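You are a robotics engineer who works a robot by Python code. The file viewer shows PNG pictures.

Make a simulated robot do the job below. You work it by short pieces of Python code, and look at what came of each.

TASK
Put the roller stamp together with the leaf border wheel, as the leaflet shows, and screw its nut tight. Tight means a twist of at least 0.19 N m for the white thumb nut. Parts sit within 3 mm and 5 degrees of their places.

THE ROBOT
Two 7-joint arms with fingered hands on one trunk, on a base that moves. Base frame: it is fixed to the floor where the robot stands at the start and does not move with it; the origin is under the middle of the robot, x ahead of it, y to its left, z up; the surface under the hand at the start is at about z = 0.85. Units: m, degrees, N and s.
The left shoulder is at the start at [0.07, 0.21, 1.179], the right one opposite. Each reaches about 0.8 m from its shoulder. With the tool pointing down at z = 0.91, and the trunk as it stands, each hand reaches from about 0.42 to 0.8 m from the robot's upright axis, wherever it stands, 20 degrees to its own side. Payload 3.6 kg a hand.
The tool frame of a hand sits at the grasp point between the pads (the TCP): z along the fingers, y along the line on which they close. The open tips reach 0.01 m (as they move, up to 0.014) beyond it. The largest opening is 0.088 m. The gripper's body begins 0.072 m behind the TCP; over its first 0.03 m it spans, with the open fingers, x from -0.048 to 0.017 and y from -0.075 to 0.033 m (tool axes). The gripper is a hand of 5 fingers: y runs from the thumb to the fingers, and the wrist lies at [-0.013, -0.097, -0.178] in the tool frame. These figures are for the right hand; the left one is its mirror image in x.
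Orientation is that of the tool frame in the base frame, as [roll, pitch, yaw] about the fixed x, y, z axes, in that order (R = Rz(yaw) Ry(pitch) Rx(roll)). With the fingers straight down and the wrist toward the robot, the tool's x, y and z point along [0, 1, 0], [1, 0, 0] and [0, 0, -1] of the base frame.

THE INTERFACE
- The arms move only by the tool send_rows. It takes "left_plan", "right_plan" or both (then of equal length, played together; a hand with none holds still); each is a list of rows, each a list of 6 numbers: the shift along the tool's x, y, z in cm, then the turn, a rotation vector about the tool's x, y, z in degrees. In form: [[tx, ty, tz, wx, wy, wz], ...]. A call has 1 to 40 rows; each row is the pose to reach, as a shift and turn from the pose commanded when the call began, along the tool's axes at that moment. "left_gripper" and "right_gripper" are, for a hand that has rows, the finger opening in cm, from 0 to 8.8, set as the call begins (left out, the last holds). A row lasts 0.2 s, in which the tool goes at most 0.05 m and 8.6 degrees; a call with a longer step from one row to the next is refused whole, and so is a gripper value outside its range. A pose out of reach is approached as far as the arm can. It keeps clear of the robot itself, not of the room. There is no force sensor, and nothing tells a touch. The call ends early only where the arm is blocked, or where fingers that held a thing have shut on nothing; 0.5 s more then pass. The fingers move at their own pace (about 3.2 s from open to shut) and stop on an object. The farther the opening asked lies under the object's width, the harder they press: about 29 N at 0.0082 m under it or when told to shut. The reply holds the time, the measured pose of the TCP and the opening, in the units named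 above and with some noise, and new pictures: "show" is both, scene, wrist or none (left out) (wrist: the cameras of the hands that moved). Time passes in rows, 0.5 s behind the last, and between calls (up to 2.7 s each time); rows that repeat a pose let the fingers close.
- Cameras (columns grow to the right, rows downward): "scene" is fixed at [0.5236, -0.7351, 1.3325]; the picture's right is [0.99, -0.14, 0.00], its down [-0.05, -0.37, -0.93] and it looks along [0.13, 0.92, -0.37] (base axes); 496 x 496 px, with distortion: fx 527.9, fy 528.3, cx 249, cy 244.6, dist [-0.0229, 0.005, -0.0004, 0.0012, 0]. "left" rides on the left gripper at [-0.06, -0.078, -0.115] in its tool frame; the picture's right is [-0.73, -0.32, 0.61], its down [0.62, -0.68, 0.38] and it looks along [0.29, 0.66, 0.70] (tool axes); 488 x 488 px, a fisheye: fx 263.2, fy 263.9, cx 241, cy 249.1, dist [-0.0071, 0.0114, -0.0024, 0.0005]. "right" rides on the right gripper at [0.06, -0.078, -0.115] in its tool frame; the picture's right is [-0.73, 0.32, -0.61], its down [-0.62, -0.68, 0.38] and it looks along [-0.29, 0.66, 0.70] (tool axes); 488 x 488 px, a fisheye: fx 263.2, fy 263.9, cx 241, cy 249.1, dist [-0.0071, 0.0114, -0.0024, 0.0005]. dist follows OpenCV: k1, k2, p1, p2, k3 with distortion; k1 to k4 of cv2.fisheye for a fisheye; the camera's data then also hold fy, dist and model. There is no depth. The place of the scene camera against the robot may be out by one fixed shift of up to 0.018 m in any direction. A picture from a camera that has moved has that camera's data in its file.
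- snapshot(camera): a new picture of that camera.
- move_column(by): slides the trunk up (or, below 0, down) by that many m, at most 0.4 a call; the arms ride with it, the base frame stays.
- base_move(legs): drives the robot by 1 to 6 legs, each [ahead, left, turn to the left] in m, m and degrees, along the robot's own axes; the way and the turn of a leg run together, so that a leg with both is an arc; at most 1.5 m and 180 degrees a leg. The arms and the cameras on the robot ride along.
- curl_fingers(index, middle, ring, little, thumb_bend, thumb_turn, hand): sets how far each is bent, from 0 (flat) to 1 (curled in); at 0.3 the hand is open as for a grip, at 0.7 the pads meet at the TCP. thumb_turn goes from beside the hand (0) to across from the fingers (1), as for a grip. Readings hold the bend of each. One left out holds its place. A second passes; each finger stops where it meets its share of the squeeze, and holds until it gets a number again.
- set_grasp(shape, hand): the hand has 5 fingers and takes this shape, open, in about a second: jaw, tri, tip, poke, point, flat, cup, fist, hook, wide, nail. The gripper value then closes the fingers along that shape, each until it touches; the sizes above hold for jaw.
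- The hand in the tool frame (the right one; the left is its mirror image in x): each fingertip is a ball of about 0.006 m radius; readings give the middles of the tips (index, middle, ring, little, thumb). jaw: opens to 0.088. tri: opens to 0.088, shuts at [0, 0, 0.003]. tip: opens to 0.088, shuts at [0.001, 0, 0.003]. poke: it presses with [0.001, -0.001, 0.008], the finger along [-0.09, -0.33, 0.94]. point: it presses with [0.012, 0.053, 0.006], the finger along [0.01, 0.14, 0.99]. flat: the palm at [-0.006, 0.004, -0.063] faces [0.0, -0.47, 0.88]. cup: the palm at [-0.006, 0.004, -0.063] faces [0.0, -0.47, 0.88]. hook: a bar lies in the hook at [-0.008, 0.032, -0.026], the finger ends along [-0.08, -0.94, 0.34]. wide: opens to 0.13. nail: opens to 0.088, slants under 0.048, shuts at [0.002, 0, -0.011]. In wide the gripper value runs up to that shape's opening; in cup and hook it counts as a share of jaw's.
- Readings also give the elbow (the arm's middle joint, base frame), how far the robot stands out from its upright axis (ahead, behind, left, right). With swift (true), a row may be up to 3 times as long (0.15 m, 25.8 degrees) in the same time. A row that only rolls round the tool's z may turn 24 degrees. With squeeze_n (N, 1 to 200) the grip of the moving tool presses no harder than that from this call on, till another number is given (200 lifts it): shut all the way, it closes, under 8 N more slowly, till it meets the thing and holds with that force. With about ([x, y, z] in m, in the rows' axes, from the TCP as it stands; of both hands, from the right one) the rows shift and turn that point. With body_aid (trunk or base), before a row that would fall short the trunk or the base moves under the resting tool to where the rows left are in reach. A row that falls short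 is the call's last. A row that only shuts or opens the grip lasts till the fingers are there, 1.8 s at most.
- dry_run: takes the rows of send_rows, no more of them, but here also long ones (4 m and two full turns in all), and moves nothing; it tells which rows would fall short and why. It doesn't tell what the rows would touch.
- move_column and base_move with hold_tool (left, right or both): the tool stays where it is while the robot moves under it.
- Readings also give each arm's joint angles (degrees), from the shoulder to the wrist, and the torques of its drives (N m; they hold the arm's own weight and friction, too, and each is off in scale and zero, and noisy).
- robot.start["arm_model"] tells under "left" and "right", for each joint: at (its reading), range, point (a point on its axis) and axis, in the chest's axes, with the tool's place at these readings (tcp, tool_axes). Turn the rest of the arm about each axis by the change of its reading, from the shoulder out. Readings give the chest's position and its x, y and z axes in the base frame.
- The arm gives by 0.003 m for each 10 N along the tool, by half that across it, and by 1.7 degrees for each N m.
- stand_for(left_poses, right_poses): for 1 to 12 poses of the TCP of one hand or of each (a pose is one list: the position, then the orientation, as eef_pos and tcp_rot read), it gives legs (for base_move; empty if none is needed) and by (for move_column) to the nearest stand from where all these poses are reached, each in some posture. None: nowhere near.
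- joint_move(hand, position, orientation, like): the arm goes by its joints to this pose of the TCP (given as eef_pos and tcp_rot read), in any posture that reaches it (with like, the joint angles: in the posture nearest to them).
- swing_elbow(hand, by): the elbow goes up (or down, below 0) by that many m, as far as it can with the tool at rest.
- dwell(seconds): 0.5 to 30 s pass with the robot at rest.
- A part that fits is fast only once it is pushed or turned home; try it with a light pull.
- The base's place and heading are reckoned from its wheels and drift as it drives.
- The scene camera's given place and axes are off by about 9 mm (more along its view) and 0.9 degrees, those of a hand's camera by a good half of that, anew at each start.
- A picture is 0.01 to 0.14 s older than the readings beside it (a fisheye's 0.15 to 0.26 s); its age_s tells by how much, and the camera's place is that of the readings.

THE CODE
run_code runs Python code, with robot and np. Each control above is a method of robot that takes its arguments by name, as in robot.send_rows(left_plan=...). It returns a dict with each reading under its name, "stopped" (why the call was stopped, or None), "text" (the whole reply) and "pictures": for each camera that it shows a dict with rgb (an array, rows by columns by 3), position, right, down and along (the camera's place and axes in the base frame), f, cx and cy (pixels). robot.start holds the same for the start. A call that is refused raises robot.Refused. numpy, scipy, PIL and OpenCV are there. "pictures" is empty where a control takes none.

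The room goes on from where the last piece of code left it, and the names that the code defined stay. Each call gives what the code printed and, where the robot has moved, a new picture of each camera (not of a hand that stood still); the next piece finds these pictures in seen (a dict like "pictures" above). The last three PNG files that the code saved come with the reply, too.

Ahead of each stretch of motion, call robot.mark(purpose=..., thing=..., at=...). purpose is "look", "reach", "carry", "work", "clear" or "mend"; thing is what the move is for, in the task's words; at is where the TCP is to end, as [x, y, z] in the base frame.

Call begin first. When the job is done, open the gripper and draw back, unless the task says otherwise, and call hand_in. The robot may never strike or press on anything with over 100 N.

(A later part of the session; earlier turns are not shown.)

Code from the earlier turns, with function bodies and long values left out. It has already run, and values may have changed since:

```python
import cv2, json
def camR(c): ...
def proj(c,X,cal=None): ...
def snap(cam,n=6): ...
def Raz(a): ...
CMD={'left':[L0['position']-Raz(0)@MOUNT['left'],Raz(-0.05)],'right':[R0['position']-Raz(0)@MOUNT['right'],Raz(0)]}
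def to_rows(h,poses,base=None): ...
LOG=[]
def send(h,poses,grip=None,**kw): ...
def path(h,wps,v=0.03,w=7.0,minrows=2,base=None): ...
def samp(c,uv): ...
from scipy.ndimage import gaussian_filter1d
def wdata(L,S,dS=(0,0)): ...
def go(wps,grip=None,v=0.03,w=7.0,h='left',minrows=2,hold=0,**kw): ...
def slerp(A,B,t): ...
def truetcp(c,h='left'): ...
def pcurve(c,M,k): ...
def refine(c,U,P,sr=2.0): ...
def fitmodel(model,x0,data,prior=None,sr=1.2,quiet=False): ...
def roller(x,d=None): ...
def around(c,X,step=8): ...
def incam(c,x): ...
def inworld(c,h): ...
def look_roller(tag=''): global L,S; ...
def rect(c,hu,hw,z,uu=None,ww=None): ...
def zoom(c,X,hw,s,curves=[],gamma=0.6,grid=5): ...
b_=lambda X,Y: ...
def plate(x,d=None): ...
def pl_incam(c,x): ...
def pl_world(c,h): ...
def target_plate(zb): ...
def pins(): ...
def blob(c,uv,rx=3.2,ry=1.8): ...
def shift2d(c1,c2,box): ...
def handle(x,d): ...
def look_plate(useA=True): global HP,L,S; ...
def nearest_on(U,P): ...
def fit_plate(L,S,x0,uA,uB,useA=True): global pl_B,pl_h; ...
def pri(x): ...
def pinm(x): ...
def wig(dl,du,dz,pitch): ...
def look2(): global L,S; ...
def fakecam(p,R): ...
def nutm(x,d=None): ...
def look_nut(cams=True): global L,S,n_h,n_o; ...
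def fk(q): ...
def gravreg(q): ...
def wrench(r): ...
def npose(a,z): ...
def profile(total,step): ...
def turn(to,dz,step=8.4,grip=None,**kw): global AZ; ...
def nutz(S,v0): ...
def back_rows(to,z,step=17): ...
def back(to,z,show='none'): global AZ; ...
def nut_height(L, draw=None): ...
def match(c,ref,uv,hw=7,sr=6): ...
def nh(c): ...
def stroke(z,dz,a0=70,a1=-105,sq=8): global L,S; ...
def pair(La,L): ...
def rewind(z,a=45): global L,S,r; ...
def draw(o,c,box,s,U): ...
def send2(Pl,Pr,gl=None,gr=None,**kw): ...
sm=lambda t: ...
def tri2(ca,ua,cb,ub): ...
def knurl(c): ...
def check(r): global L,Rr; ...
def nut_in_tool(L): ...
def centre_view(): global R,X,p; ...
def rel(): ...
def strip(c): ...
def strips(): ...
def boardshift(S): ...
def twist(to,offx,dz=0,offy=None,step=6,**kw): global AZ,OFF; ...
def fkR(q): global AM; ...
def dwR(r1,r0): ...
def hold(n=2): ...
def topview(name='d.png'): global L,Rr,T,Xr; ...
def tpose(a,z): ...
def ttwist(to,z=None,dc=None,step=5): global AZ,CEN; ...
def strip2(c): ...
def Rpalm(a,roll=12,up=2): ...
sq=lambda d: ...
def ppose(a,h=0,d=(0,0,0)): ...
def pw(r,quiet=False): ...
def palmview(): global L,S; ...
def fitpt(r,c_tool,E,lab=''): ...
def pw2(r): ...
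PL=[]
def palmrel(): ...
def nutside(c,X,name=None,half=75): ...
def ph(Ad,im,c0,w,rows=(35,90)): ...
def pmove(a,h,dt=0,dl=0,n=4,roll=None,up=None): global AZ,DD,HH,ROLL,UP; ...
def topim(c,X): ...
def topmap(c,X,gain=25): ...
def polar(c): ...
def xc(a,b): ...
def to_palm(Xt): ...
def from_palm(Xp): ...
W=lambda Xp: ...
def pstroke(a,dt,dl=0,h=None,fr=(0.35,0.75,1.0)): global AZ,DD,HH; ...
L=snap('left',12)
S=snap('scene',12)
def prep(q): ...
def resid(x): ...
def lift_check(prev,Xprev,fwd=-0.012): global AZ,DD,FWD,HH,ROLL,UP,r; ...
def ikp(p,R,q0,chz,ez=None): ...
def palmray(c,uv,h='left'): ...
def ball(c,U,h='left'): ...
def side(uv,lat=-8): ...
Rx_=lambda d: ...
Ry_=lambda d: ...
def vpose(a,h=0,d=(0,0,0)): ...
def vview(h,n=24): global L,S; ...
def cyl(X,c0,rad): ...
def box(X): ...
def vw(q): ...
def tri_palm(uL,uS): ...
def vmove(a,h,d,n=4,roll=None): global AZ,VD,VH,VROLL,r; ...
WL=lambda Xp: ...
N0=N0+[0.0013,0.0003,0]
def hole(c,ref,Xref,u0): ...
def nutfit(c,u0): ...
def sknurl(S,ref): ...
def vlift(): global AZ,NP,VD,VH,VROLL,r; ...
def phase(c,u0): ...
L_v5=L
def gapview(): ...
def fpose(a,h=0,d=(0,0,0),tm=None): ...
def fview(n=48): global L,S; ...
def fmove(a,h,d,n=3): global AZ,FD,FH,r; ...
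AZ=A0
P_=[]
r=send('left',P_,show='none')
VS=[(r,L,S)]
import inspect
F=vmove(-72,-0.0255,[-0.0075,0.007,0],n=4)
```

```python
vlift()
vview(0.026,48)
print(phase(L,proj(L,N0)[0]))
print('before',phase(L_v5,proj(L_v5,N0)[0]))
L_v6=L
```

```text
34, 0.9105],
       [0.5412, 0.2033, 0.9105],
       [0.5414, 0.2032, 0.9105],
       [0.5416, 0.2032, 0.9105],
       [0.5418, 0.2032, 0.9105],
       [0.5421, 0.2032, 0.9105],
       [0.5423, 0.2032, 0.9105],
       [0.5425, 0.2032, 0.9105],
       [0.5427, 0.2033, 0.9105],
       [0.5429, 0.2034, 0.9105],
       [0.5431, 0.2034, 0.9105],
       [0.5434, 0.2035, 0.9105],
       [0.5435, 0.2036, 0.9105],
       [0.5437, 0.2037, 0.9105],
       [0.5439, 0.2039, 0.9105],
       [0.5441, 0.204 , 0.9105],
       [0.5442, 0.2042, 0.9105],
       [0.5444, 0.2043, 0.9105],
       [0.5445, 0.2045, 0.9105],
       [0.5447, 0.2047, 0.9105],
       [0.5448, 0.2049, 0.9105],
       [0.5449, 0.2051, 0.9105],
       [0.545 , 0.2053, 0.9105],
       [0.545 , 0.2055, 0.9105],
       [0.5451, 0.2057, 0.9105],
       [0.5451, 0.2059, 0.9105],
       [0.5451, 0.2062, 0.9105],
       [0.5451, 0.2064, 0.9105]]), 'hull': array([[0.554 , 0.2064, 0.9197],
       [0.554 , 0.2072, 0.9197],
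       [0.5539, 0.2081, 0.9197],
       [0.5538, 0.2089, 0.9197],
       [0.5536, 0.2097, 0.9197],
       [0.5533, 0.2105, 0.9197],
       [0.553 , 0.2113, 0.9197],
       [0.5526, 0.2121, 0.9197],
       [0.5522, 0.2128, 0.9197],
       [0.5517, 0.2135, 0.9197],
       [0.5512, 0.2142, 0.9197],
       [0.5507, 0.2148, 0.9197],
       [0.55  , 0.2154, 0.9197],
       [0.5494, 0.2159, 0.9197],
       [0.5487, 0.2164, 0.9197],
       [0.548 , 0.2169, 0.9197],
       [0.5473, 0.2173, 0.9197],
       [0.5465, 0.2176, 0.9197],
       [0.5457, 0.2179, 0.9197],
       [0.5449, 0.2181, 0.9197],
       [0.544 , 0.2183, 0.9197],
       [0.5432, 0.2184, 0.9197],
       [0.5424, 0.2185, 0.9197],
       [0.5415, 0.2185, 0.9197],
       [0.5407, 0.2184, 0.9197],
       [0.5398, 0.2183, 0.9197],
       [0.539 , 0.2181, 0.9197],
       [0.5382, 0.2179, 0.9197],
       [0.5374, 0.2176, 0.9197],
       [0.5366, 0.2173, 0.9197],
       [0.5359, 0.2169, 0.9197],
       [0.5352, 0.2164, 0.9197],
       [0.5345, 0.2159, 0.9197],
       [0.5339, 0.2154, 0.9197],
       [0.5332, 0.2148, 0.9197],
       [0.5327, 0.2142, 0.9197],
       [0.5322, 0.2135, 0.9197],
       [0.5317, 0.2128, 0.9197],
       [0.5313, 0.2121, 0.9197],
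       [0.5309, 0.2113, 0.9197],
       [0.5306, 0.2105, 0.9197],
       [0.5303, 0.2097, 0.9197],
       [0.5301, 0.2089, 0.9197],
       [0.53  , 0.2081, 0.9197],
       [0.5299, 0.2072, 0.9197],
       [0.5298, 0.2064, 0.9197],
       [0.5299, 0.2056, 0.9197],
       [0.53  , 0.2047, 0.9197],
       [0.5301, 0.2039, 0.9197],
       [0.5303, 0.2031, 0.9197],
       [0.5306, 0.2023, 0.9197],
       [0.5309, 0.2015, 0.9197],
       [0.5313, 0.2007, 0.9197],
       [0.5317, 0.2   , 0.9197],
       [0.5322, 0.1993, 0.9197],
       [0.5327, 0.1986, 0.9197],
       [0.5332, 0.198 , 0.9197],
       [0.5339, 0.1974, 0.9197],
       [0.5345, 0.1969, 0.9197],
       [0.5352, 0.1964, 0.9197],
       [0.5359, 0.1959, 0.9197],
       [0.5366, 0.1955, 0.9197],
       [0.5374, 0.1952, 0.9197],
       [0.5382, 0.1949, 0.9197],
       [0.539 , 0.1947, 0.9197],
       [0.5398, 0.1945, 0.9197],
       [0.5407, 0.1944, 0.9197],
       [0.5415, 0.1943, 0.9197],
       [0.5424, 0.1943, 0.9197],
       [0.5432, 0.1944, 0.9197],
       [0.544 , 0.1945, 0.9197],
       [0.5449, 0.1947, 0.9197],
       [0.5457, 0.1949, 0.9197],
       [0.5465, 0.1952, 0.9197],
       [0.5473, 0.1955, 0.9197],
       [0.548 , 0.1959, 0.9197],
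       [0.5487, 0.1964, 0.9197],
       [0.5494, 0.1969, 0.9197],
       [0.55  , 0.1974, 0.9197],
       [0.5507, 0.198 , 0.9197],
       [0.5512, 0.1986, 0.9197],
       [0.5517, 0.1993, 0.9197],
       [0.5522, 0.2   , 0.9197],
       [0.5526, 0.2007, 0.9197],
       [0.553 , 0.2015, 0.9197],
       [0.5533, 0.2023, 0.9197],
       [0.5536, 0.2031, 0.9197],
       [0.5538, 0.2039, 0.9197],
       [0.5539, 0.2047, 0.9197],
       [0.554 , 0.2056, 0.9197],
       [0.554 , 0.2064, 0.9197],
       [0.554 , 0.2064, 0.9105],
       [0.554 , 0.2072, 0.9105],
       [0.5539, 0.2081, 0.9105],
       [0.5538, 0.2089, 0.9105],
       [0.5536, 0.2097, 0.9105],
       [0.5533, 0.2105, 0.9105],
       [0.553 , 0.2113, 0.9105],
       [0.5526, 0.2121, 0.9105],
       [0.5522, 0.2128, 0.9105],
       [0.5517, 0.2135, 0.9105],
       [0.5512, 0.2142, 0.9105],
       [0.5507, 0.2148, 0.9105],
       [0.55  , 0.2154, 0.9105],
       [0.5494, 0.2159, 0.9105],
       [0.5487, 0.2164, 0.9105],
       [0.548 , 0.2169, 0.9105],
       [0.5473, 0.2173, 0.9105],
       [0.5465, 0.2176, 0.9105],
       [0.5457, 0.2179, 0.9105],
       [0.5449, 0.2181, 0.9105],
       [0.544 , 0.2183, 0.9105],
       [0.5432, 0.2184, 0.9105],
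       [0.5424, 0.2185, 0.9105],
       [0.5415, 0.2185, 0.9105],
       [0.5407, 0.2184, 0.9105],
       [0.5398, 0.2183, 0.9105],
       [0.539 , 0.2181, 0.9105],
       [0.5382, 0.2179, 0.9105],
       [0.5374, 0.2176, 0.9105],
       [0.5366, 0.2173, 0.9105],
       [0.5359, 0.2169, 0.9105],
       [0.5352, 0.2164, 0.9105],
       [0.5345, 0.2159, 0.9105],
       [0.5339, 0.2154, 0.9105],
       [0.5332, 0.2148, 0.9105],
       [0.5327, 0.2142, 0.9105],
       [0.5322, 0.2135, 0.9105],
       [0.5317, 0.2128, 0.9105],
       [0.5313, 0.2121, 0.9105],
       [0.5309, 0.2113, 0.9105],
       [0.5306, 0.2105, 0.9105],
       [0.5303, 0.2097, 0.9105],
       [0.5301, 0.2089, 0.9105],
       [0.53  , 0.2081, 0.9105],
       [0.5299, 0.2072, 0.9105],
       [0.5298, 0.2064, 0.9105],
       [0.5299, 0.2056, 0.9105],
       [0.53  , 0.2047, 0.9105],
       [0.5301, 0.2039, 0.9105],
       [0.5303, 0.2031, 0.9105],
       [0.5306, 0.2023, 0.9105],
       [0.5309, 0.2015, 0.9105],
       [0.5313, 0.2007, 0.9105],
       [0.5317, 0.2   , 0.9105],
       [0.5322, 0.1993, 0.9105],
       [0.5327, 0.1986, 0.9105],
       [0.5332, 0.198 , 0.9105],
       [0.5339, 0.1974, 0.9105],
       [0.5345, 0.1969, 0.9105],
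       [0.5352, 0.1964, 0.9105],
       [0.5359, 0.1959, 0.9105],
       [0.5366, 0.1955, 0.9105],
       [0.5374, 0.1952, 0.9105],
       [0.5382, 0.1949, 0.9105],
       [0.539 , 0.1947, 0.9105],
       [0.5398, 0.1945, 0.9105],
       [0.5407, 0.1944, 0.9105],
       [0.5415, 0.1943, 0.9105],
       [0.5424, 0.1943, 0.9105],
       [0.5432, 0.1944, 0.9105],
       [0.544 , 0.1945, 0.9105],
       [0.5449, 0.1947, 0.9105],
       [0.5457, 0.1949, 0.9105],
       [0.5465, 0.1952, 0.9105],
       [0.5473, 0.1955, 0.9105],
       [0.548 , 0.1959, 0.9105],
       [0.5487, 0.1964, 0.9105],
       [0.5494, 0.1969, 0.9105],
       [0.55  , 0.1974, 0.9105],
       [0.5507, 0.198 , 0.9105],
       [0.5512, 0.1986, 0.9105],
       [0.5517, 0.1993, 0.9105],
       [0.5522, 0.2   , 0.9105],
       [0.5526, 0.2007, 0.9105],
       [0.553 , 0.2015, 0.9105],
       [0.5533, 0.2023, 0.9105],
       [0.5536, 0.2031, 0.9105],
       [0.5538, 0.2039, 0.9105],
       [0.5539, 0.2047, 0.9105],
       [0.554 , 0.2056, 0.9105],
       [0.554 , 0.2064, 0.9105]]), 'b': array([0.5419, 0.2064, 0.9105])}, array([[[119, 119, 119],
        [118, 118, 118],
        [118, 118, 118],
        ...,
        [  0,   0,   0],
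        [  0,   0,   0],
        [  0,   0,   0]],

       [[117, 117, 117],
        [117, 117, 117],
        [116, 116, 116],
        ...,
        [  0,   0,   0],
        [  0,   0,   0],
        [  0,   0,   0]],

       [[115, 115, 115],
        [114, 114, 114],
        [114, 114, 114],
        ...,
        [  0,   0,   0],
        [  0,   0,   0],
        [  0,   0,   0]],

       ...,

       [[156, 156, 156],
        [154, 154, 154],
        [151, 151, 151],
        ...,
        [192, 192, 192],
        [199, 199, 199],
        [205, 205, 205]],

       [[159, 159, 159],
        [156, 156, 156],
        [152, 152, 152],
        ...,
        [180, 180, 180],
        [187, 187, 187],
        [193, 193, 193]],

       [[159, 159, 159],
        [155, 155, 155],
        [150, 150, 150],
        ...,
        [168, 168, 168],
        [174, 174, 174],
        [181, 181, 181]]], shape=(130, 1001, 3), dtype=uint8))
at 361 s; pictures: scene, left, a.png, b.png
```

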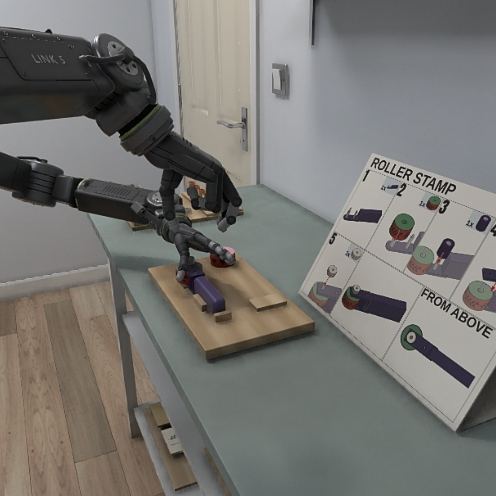

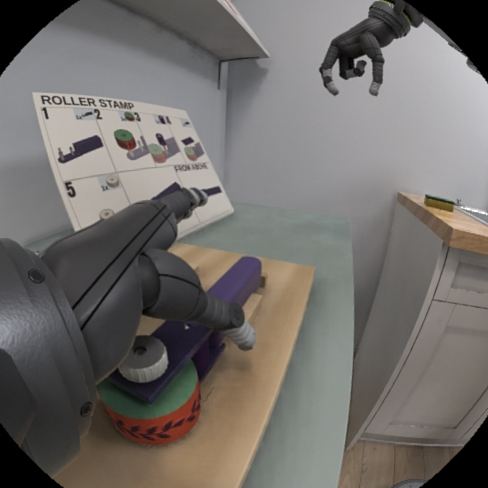

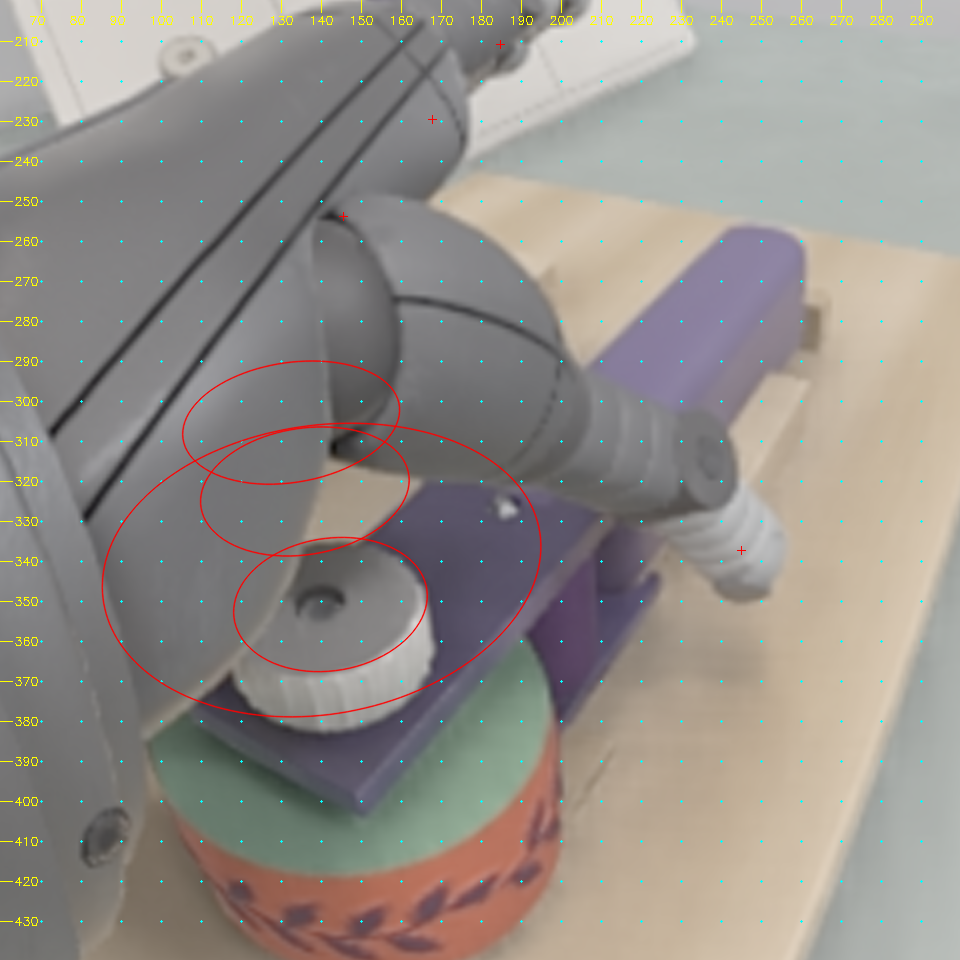

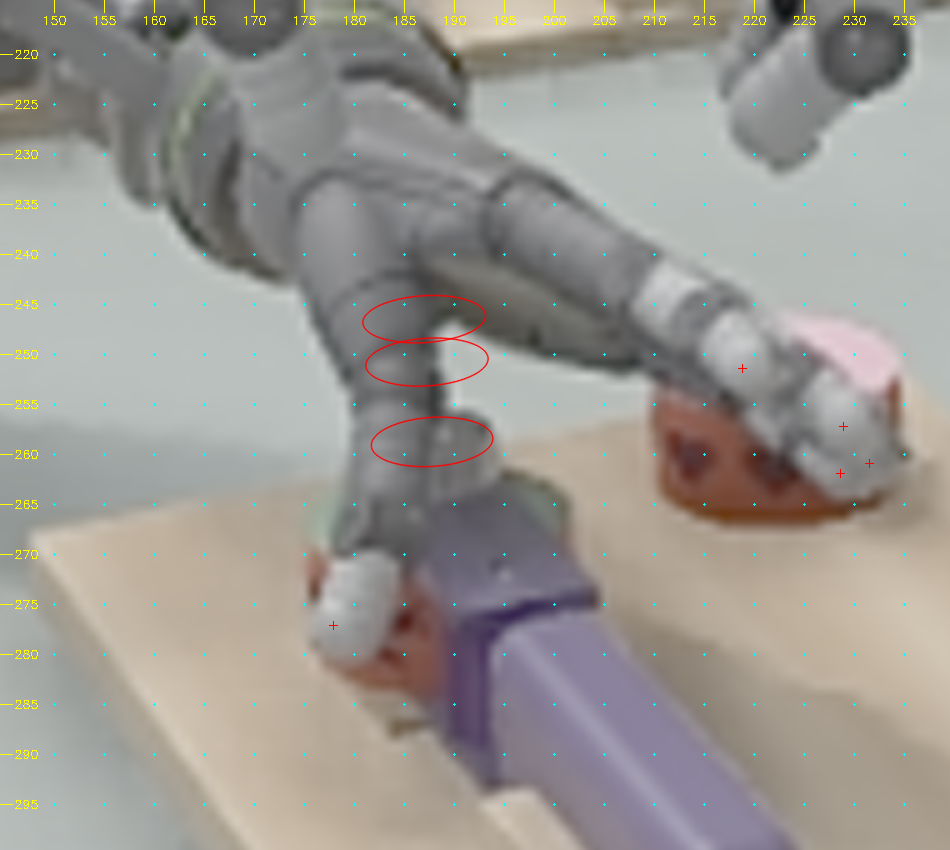

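```python
_=phase(L_v6,proj(L_v6,N0)[0]); print([type(x) for x in _]); 
_=phase(L_v5,proj(L_v5,N0)[0])
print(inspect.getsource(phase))
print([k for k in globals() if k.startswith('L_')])
print(r['left_eef_pos'],r['left_tcp_rot'],r['stopped'])
```

```text
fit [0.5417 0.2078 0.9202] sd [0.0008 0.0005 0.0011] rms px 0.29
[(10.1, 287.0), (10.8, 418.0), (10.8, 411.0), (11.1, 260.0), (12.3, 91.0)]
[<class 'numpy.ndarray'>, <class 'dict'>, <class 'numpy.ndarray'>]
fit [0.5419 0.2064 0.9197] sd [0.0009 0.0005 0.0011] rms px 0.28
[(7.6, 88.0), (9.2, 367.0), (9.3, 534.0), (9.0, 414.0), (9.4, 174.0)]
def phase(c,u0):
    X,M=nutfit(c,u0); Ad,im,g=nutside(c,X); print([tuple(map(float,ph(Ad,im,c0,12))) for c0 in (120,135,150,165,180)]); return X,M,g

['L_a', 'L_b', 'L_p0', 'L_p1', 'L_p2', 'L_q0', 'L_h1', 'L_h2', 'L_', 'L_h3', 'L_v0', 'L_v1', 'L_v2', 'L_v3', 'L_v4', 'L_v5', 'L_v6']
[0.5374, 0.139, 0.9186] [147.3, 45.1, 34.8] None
at 361 s; pictures: none, as the robot has not moved
```

```python
for k in ['L_v0','L_v1','L_v2','L_v3','L_v4','L_v5','L_v6']:
    c=globals()[k]
    print(k, np.round(c['position'],4), np.round(c['along'],3))
    try:
        _=phase(c,proj(c,N0)[0])
    except Exception as e:
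        print('err',e)
from PIL import Image
ims=[]
for k in ['L_v3','L_v4','L_v5','L_v6']:
    c=globals()[k]; a=np.clip(np.array(c['rgb'],float)/255,0,1)[230:450,80:280]**0.6
    ims.append(cv2.resize((a*255).astype(np.uint8),None,fx=2.4,fy=2.4,interpolation=cv2.INTER_CUBIC))
Image.fromarray(np.vstack([np.hstack(ims[:2]),np.hstack(ims[2:])])).save('a.png')
```

```text
L_v0 [0.4288 0.2595 0.9634] [ 0.745 -0.598 -0.296]
fit [0.538  0.2073 0.9187] sd [0.0017 0.001  0.001 ] rms px 0.21
[(0.3, 97.0), (16.3, 209.0), (0.3, 456.0), (16.3, 484.0), (0.5, 240.0)]
L_v1 [0.4597 0.2403 0.9994] [ 0.566 -0.736 -0.371]
fit [0.5401 0.2062 0.9195] sd [0.0008 0.0005 0.0011] rms px 0.27
[(15.0, 133.0), (15.8, 268.0), (15.9, 365.0), (15.7, 326.0), (0.6, 143.0)]
L_v2 [0.4597 0.2403 0.9994] [ 0.566 -0.736 -0.371]
fit [0.54   0.2063 0.9198] sd [0.0008 0.0005 0.0011] rms px 0.27
[(15.3, 154.0), (16.0, 304.0), (16.1, 403.0), (15.8, 365.0), (0.2, 173.0)]
L_v3 [0.4619 0.2457 0.999 ] [ 0.553 -0.751 -0.36 ]
fit [0.5431 0.2068 0.9191] sd [0.0009 0.0006 0.0011] rms px 0.27
[(9.1, 174.0), (9.3, 340.0), (9.8, 367.0), (10.3, 213.0), (14.8, 63.0)]
L_v4 [0.4618 0.2455 0.9991] [ 0.553 -0.751 -0.36 ]
fit [0.5439 0.2069 0.9188] sd [0.0009 0.0005 0.0011] rms px 0.25
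[(9.3, 178.0), (9.7, 375.0), (9.6, 578.0), (10.1, 297.0), (9.8, 16.0)]
L_v5 [0.4616 0.2407 1.0002] [ 0.565 -0.737 -0.372]
fit [0.5419 0.2064 0.9197] sd [0.0009 0.0005 0.0011] rms px 0.28
[(7.6, 88.0), (9.2, 367.0), (9.3, 534.0), (9.0, 414.0), (9.4, 174.0)]
L_v6 [0.4613 0.2414 0.9999] [ 0.566 -0.737 -0.37 ]
fit [0.5417 0.2078 0.9202] sd [0.0008 0.0005 0.0011] rms px 0.29
[(10.1, 287.0), (10.8, 418.0), (10.8, 411.0), (11.1, 260.0), (12.3, 91.0)]
at 361 s; pictures: a.png
```

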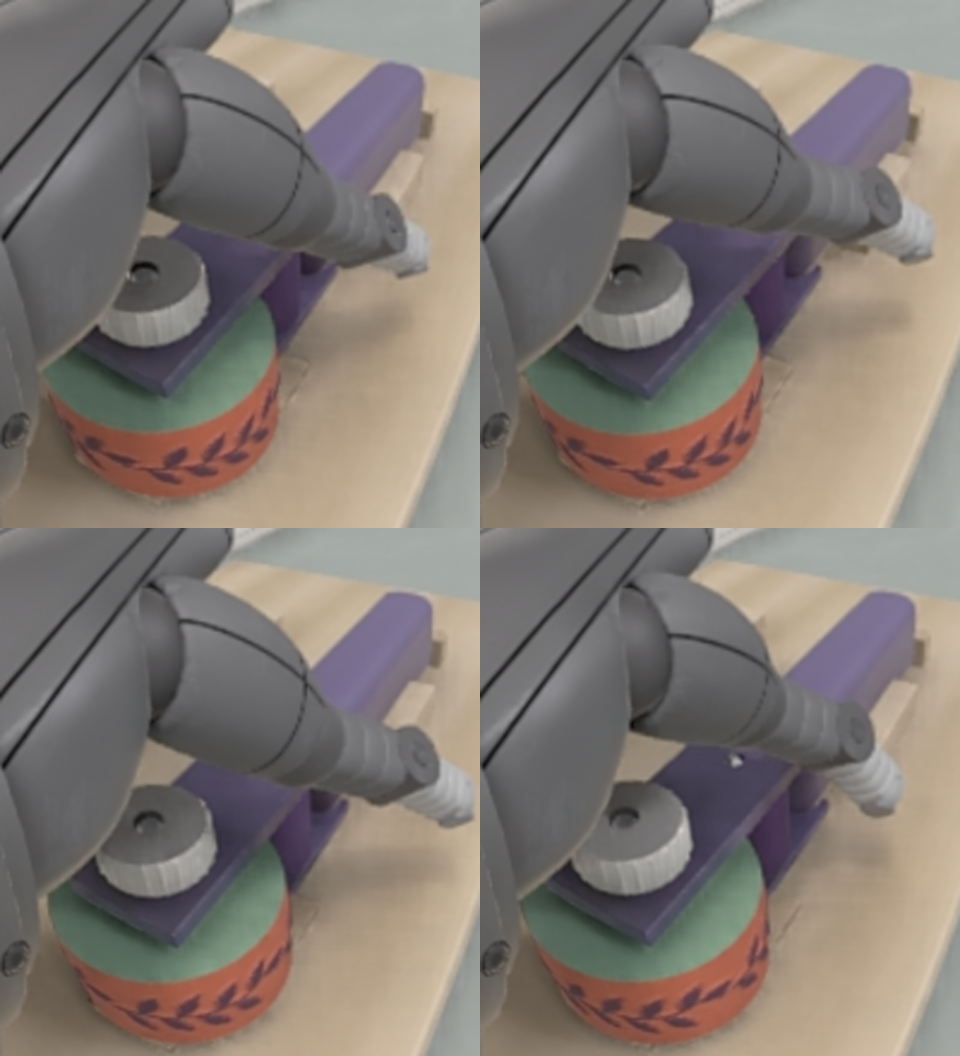

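```python
rows=[];prof={}
for k in ['L_v1','L_v2','L_v3','L_v4','L_v5','L_v6']:
    c=globals()[k]; X,M=nutfit(c,proj(c,N0)[0])
    A=np.radians(np.arange(85,235.01,0.15))
    im=np.stack([samp(c,proj(c,X+np.c_[0.0118*np.cos(A),0.0118*np.sin(A),-h+0*A])) for h in np.linspace(-0.002,0.011,130)]).mean(2)
    g=(im-gaussian_filter1d(im,60,axis=1))*10+128; g=np.repeat(np.clip(g,0,255)[:,:,None],3,2).astype(np.uint8)
    for a in range(90,235,10):
        j=int(round((a-85)/0.15)); g[:8,j]=[255,0,0]; cv2.putText(g,'%d'%a,(j-12,20),0,0.35,(255,0,0),1)
    cv2.putText(g,k,(2,120),0,0.5,(0,0,255),1)
    rows.append(g); prof[k]=im[35:95].mean(0)
Image.fromarray(np.vstack(rows)).save('a.png')
W=np.full((700,1001,3),255,np.uint8)
for i,(k,p) in enumerate(prof.items()):
    q=p-gaussian_filter1d(p,80); pts=np.c_[np.arange(len(q)),60+i*115-q*5].astype(np.int32); cv2.polylines(W,[pts],False,(0,0,0),1); cv2.putText(W,k,(2,30+i*115),0,0.5,(0,0,255),1)
for a in np.arange(9.3+16.3636*5,235,16.3636): cv2.line(W,(int((a-85)/.15),0),(int((a-85)/.15),700),(255,150,150),1)
Image.fromarray(W).save('b.png')
ims=[]
for k in ['L_v5','L_v6']:
    c=globals()[k]; a=np.clip((np.array(c['rgb'],float)[325:392,108:178]-20)/150,0,1)**0.8
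    ims.append(cv2.resize((a*255).astype(np.uint8),None,fx=7,fy=7,interpolation=cv2.INTER_CUBIC))
Image.fromarray(np.hstack(ims)).save('c.png')
```

```text
fit [0.5401 0.2062 0.9195] sd [0.0008 0.0005 0.0011] rms px 0.27
fit [0.54   0.2063 0.9198] sd [0.0008 0.0005 0.0011] rms px 0.27
fit [0.5431 0.2068 0.9191] sd [0.0009 0.0006 0.0011] rms px 0.27
fit [0.5439 0.2069 0.9188] sd [0.0009 0.0005 0.0011] rms px 0.25
fit [0.5419 0.2064 0.9197] sd [0.0009 0.0005 0.0011] rms px 0.28
fit [0.5417 0.2078 0.9202] sd [0.0008 0.0005 0.0011] rms px 0.29
at 361 s; pictures: a.png, b.png, c.png
```

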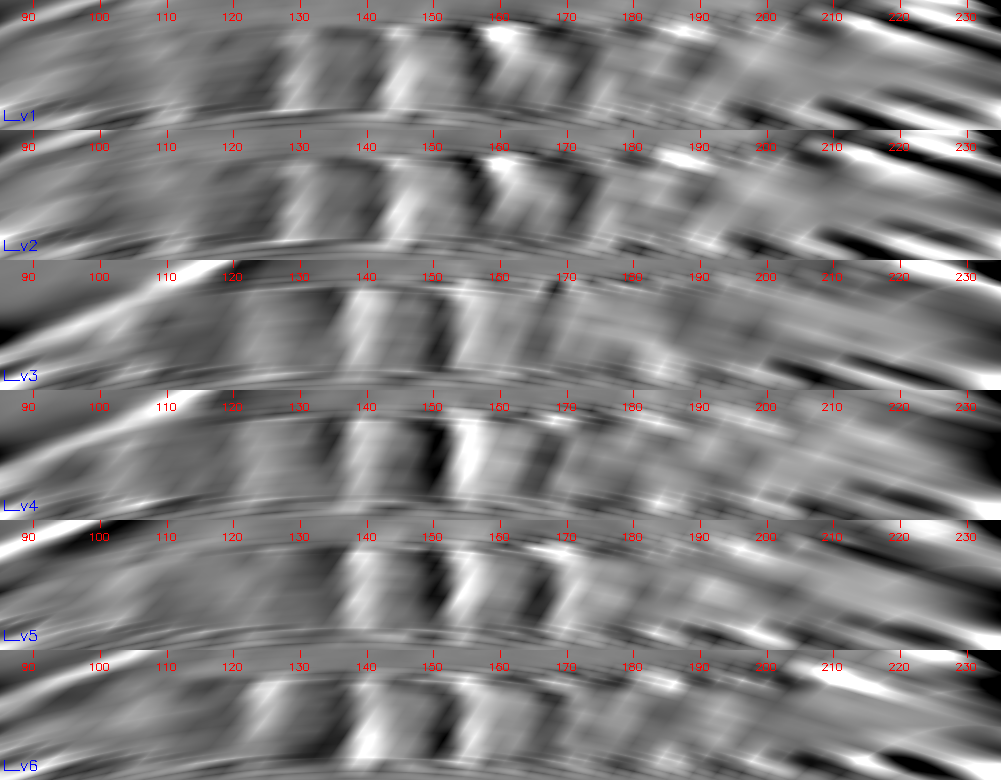

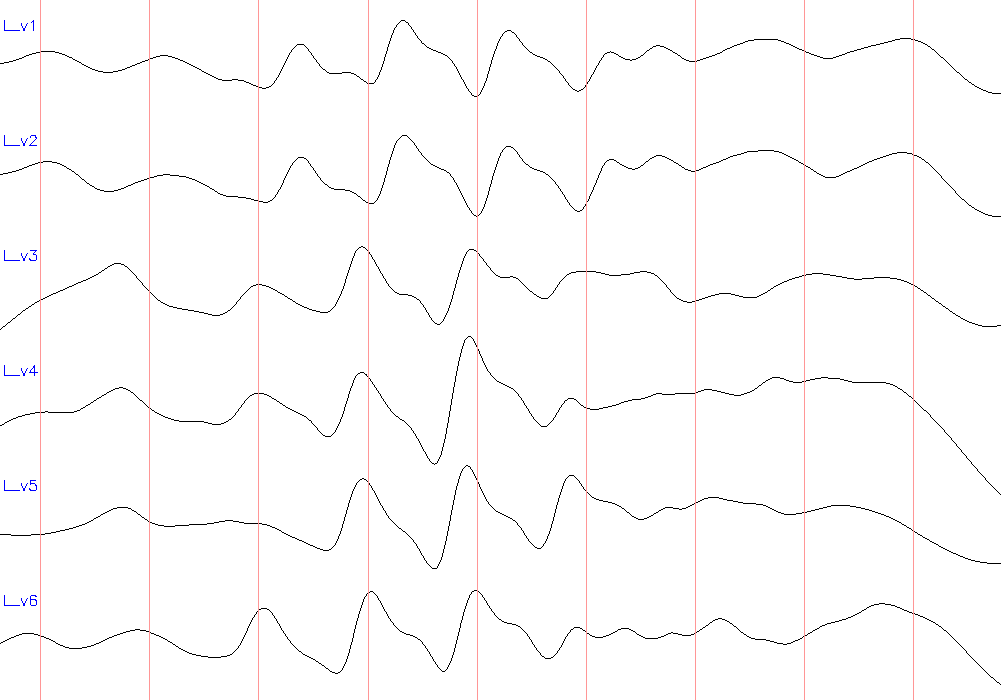

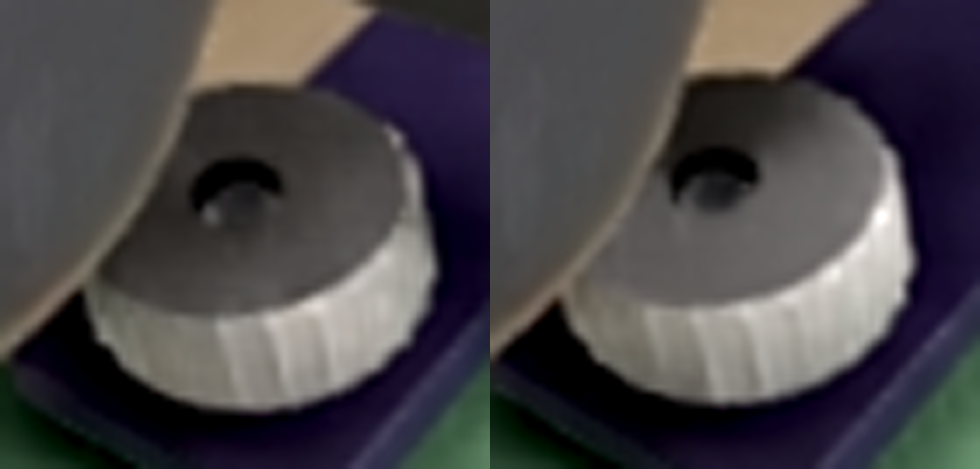

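```python
from scipy.ndimage import map_coordinates, gaussian_filter
from scipy.optimize import minimize
def G_(c): return np.array(c['rgb'],float).mean(2)
def reg(a,b,mask,hp=2.0,init=(0,0),grad=False):
    A=np.log(G_(a)+10); B=np.log(G_(b)+10)
    A=A-gaussian_filter(A,hp); B=B-gaussian_filter(B,hp)
    ys,xs=np.nonzero(mask); va=A[ys,xs]; va=va-va.mean()
    def f(d):
        vb=map_coordinates(B,[ys+d[1],xs+d[0]],order=3); vb=vb-vb.mean(); return -(va@vb)/np.sqrt((va@va)*(vb@vb))
    o=minimize(f,init,method='Nelder-Mead',options={'initial_simplex':np.array(init)+np.array([[0,0],[.5,0],[0,.5]]),'xatol':0.01,'fatol':1e-5}); return o.x.round(2),round(-o.fun,3)
def bx(x0,y0,x1,y1):
    m=np.zeros((488,488),bool); m[y0:y1,x0:x1]=1; return m
for nm,m in (('hole',bx(133,345,151,361)),('nut right edge',bx(165,352,175,376)),('nut lower-left edge',bx(117,369,127,382)),('nut bottom',bx(128,381,160,388)),('plate corner',bx(143,394,163,410)),('wheel right',bx(196,385,207,420)),('wheel left',bx(97,400,112,420)),('handle end',bx(236,252,264,275)),('block',bx(259,272,270,292))):
    print(nm,reg(L_v5,L_v6,m,init=(-1.5,-1)))
# ridges: shift along x only with y fixed
A=G_(L_v5);B=G_(L_v6)
from scipy.ndimage import gaussian_filter1d as g1
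A=A-g1(A,3,axis=1);B=B-g1(B,3,axis=1)
ys,xs=np.nonzero(bx(136,373,153,381))
for dy in (-0.8,-1.1,-1.4):
    dd=np.arange(-4,3,0.05); sc=[np.corrcoef(A[ys,xs],map_coordinates(B,[ys+dy,xs+d],order=3))[0,1] for d in dd]; print(dy,dd[np.argmax(sc)].round(2),round(max(sc),3))
```

```text
hole (array([-1.92, -1.49]), np.float64(0.725))
nut right edge (array([-1.76, -1.22]), np.float64(0.957))
nut lower-left edge (array([-1.69, -0.33]), np.float64(0.867))
nut bottom (array([-2.11, -0.95]), np.float64(0.979))
plate corner (array([-2.8, -0.6]), np.float64(0.858))
wheel right (array([-1.52,  2.52]), np.float64(0.732))
wheel left (array([-2.52, -0.3 ]), np.float64(0.56))
handle end (array([ 1.18, -0.22]), np.float64(0.983))
block (array([ 1.2 , -0.37]), np.float64(0.963))
-0.8 -1.75 0.902
-1.1 -1.8 0.905
-1.4 -1.9 0.906
at 361 s; pictures: none, as the robot has not moved
```

```python
print(len(PL),len(LOG))
for q in PL:
    try: vw(q)
    except Exception as e: print('err',e)
```

```text
29 131
272.3 None az -54.1 F on hand (lat,fwd,up) [ 8.1  1.5 37.8] cop [10.1  0. ] nut [ 1.1  2.9 -3.3] thumb [-39.3  48.3  -0.2] lag 68.4
273.7 None az -59.7 F on hand (lat,fwd,up) [ 8.4 -7.6 38.4] cop [ 8.6 -0.3] nut [ 0.6 -1.1 -1.4] thumb [-39.3  48.3  -0.2] lag 64.9
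275.5 None az -67.6 F on hand (lat,fwd,up) [  4.8 -11.   34.2] cop [ 3.6 -0.6] nut [ 3.6 -2.7 -3.9] thumb [-40.2  49.6   0.3] lag 64.4
281.4 None az -51.2 F on hand (lat,fwd,up) [ 9.5  0.5 38. ] cop [ 9.4 -3.4] nut [ 6.6 12.4 -1.3] thumb [-40.1  49.8  -0.5] lag 67.0
282.6 stopped in row 4 (left hand): the arm was blocked; the commanded pose is now the measured one az -51.7 F on hand (lat,fwd,up) [-0.1 -2.4  8.1] cop [12.1  2.6] nut [ 4.6  9.3 -1.1] thumb [-40.1  49.8  -0.5] lag 67.5
284.1 None az -51.8 F on hand (lat,fwd,up) [11.5 -5.1 45. ] cop [ 8.7 -2.4] nut [ 6.7  9.  -1.8] thumb [-40.1  49.8  -0.5] lag 65.1
285.2 None az -56.3 F on hand (lat,fwd,up) [ 10.8 -11.2  41.6] cop [10.6 -6.8] nut [ 6.   8.3 -2.8] thumb [-40.1  49.8  -0.5] lag 65.9
286.2 None az -60.9 F on hand (lat,fwd,up) [  9.8 -16.1  42.3] cop [ 9.5 -2.6] nut [ 7.2  7.9 -3. ] thumb [-40.1  49.8  -0.5] lag 65.6
287.3 None az -65.5 F on hand (lat,fwd,up) [  9.2 -12.1  43.1] cop [ 9.6 -0.5] nut [ 7.2  2.7 -2.8] thumb [-40.1  49.8  -0.5] lag 63.4
288.4 None az -69.6 F on hand (lat,fwd,up) [ 8.3 -8.6 41.2] cop [8.8 2.2] nut [ 5.4 -2.2 -3.6] thumb [-40.1  49.8  -0.5] lag 62.9
293.3 None az -51.1 F on hand (lat,fwd,up) [12.3 -1.7 44.1] cop [10.6  0.3] nut [ 3.4  5.8 -2.1] thumb [-40.1  49.8  -0.5] lag 66.0
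294.6 None az -62.9 F on hand (lat,fwd,up) [12.3 -6.2 43.2] cop [5.7 3. ] nut [ 6.7 -5.1 -3.3] thumb [-40.1  49.8  -0.5] lag 60.9
295.1 None az -63.0 F on hand (lat,fwd,up) [12.7 -5.6 42.1] cop [4.1 5.5] nut [ 7.  -5.2 -3.2] thumb [-40.6  49.2   1.4] lag 60.9
311.5 None az -52.8 F on hand (lat,fwd,up) [-0.4 -3.3 51. ] cop [-12.   -3.3] nut [  8.  -14.2   1.9] thumb [-12.1  15.8  67.3] lag 35.3
312.8 None az -60.0 F on hand (lat,fwd,up) [ 3.2 -0.8 44.7] cop [-0.1 -6.4] nut [  8.9 -17.4   0.7] thumb [-10.   12.9  68.7] lag 34.4
314.1 stopped in row 3 (left hand): the arm was blocked; the commanded pose is now the measured one az -65.3 F on hand (lat,fwd,up) [-7.7 -1.7 12.3] cop [-9.4 -3.3] nut [  8.  -18.5   4.5] thumb [-9.6 10.2 70.4] lag 36.1
319.3 None az -56.9 F on hand (lat,fwd,up) [ 6.8 -2.8 37.9] cop [17.4 -6.6] nut [  4.  -16.3   2.4] thumb [-19.6   7.2  73. ] lag 33.8
322.1 None az -63.7 F on hand (lat,fwd,up) [ 3.4 -6.5 41.2] cop [-5.  -5.7] nut [  6.6 -18.9   1. ] thumb [-13.8   6.8  73.5] lag 36.7
323.6 None az -75.5 F on hand (lat,fwd,up) [ 3.5 -6.4 40.8] cop [3.  1.1] nut [  5.6 -17.    2.5] thumb [-14.1   7.5  74. ] lag 43.5
329.8 None az -54.8 F on hand (lat,fwd,up) [ 0.8 -3.7 38.2] cop [ 2.8 -0.7] nut [  7.3 -18.3   2.4] thumb [-10.9  16.1  67.1] lag 33.0
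331.0 None az -60.9 F on hand (lat,fwd,up) [ 4.3  3.7 35.4] cop [ 5.3 -5.7] nut [  5.6 -17.4   1. ] thumb [-18.2  15.9  66.8] lag 36.8
332.5 None az -63.5 F on hand (lat,fwd,up) [10.1 -6.2 40.5] cop [-0.6 -7. ] nut [  5.3 -16.6   0.5] thumb [-16.8  14.6  67.8] lag 38.4
334.0 None az -71.0 F on hand (lat,fwd,up) [14.6 -7.6 43.5] cop [ 3.9 -6. ] nut [  4.3 -17.5  -0.3] thumb [-16.   14.9  68.1] lag 43.8
340.8 None az -51.7 F on hand (lat,fwd,up) [-0.4  0.  10.7] cop [1.3 4.6] nut [14.7 92.1  5.4] thumb [-17.3  13.3  68.6] lag 130.0
342.1 None az -51.9 F on hand (lat,fwd,up) [-1.   1.   8.9] cop [ 4.1 18.7] nut [11.8 94.5  1.5] thumb [-17.3  13.3  68.6] lag 134.6
351.7 None az -52.7 F on hand (lat,fwd,up) [-0.3 -0.6 -0.4] cop [20.1  7.7] nut [ 15.5 -17.1  13.1] thumb [-17.3 -12.9  81. ] lag 18.8
356.4 None az -53.5 F on hand (lat,fwd,up) [ 4.5  1.1 42.5] cop [-3. -8.] nut [  5.4 -20.9   0.6] thumb [-12.    8.6  69.1] lag 35.8
357.7 None az -61.3 F on hand (lat,fwd,up) [ 9.1 -1.1 44.4] cop [-5.7 -2.9] nut [  6.3 -22.3  -1.2] thumb [-10.4   9.5  68.7] lag 37.9
359.1 None az -70.6 F on hand (lat,fwd,up) [11.9 -1.  46.3] cop [-8.3 -6. ] nut [  7.5 -22.2  -0.4] thumb [-9.7 10.4 68. ] lag 42.1
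at 361 s; pictures: none, as the robot has not moved
```

```python
p0,R0=CMD['left']
p1=p0+np.array([-0.008,0.006,0.05]); p2=p0+np.array([-0.075,0.07,0.15])
P_=path('left',[(p1,R0),(p2,R0)],0.03,6.5,2)
d_=robot.dry_run(left_plan=to_rows('left',P_)); print(d_['text'][:400])
```

```text
every row is in reach
left fingertips at the last pose, as now bent (base frame): [[0.524, 0.181, 1.119], [0.541, 0.182, 1.106], [0.547, 0.196, 1.092], [0.544, 0.219, 1.079], [0.449, 0.22, 1.055]]
at 361 s; pictures: scene
```

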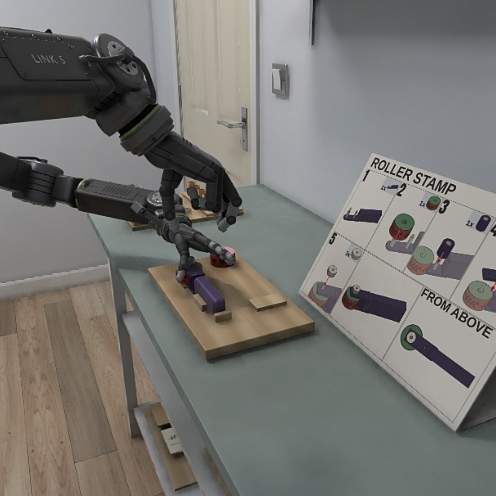

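```python
robot.mark(purpose='clear',thing='roller stamp',at=[float(v) for v in p2])
r=send('left',P_,8.8,show='none')
print(r['stopped'],r['left_bend'],r.get('left_opening'),[k for k in r if 'open' in k or 'grip' in k or 'shape' in k])
S=snap('scene',32); L=snap('left',24); Rr=snap('right',24)
def crop_(c,b,s,g=0.7):
    a=np.clip(np.array(c['rgb'],float)[b[1]:b[3],b[0]:b[2]]/255,0,1)**g
    return cv2.resize((a*255).astype(np.uint8),None,fx=s,fy=s,interpolation=cv2.INTER_CUBIC)
S0=robot.start['pictures']['scene']
Image.fromarray(np.vstack([crop_(S0,(110,215,350,365),4),crop_(S,(110,215,350,365),4)])).save('a.png')
u=proj(L,N0)[0].astype(int); print(u)
Image.fromarray(crop_(L,(max(u[0]-90,0),max(u[1]-90,0),min(u[0]+110,488),min(u[1]+70,488)),5)).save('b.png')
Image.fromarray(crop_(S,(295,145,496,435),4,1.0)).save('c.png')
```

```text
t 363.8 stopped None cmd [0.4623 0.2092 1.0682] pos [0.4619, 0.2101, 1.0677] [147.5, 44.9, 35.1] w 0.0888
   tips [[-0.0053, 0.0499, 0.0021], [0.0091, 0.0504, 0.0027], [0.0229, 0.0496, -0.0003], [0.0365, 0.0474, -0.0163], [-0.0002, -0.0499, 0.0008]] bend [0.3, 0.3, 0.3, 0.3, 0.34, 0.97]
   tq [8.09, 6.71, 6.08, 0.75, 0.47, 0.26, -0.07] q [42.4, 76.1, -43.6, 107.4, 147.2, -45.9, -25.0]
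None [0.3, 0.3, 0.3, 0.3, 0.34, 0.97] None ['left_shape', 'right_shape']
[180 384]
at 364 s; pictures: scene, left, a.png, b.png, c.png
```

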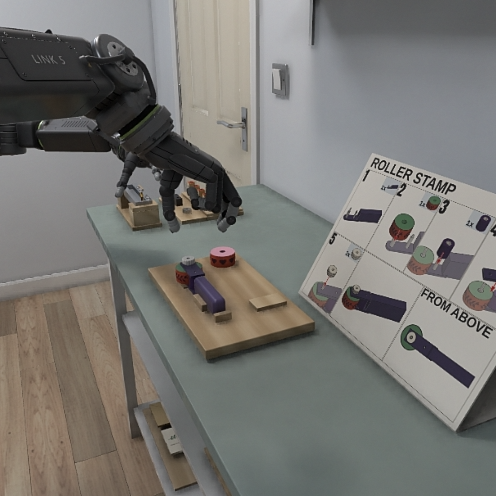

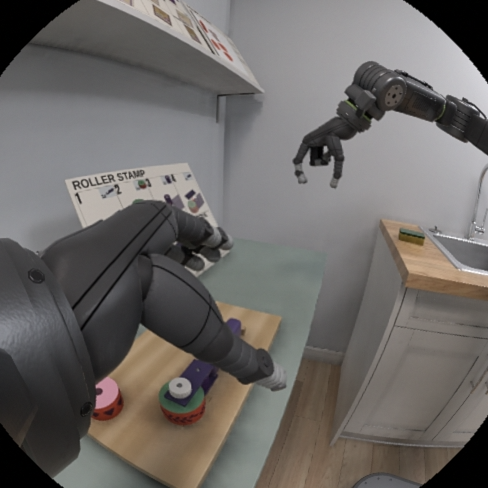

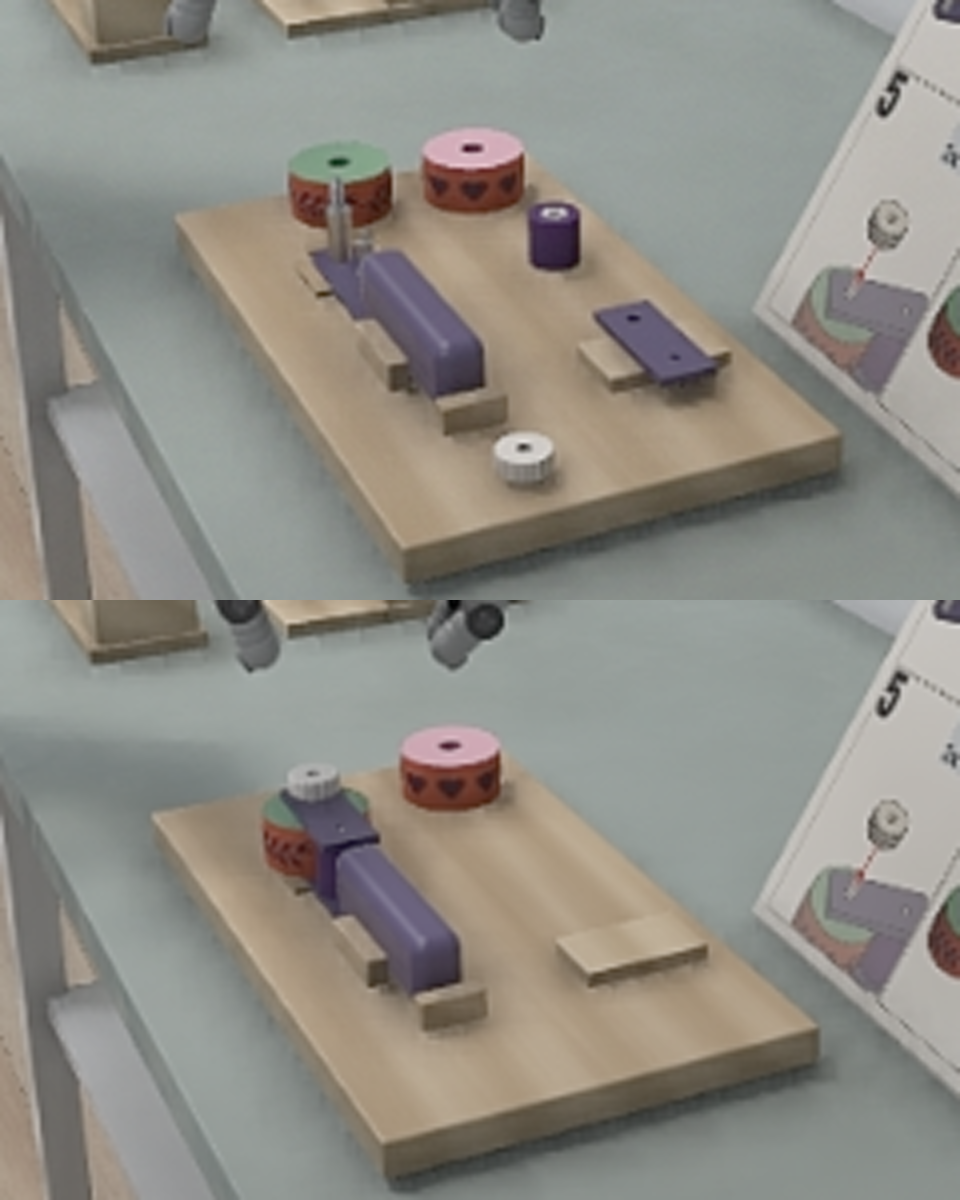

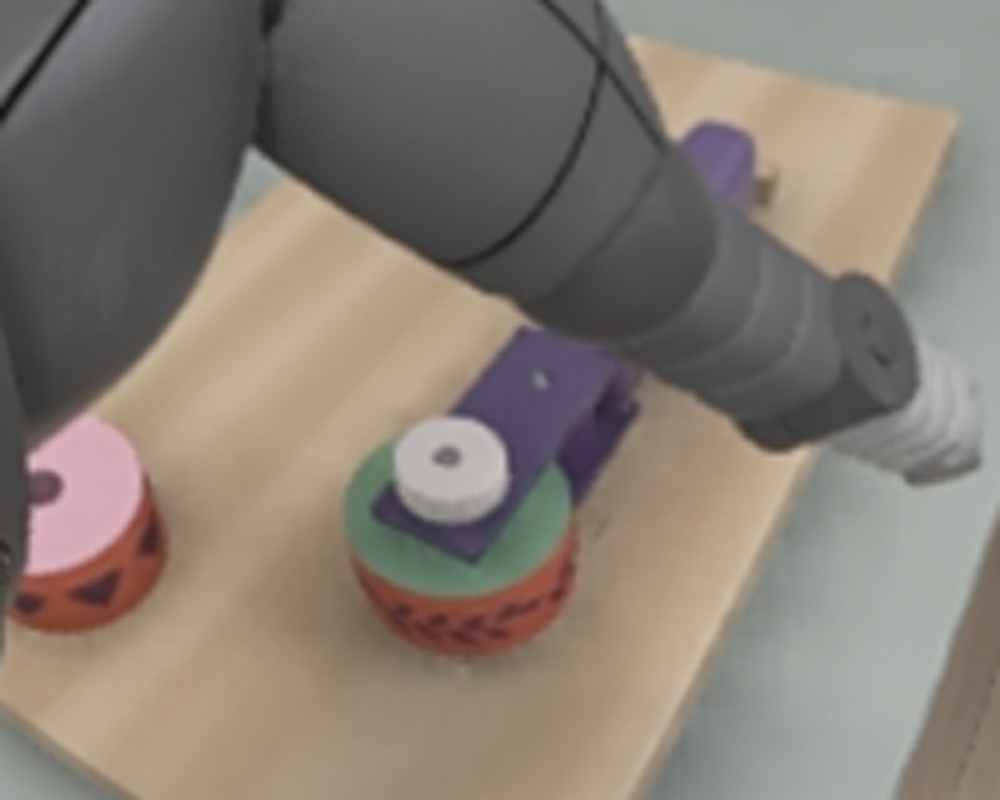

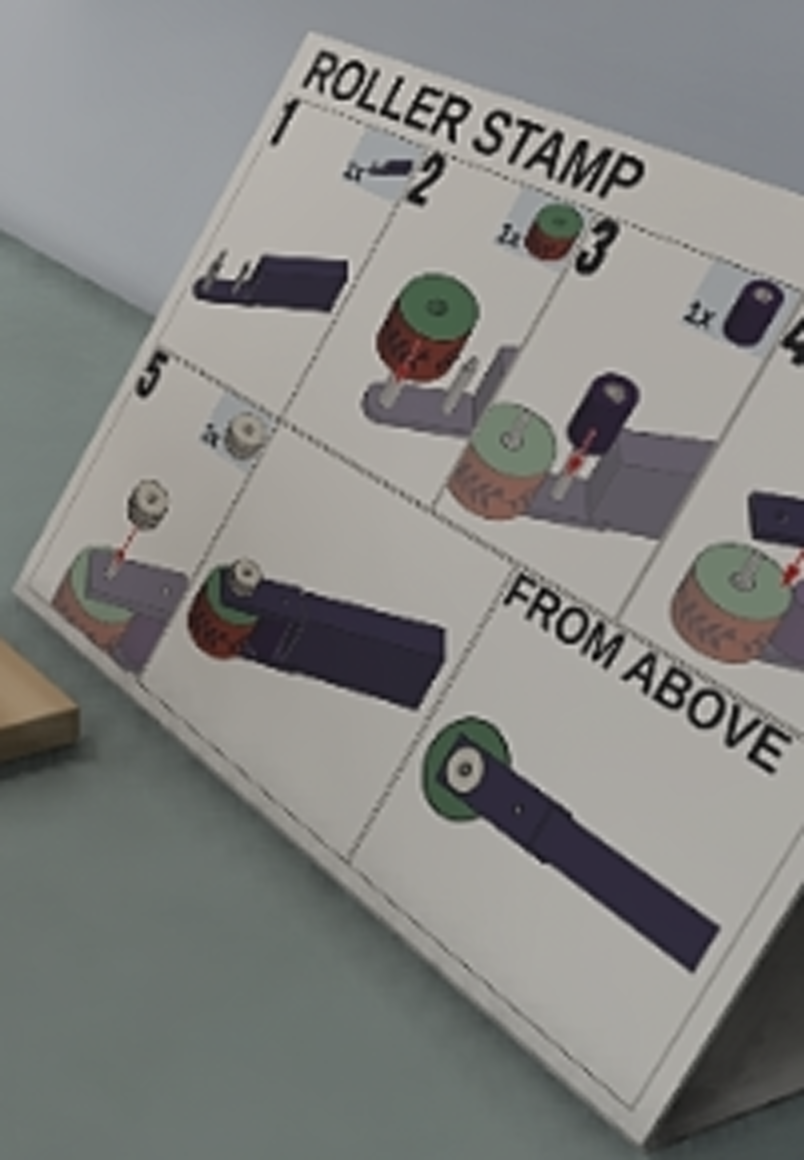

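Request:
hand_in()

```text
Handed in.
```

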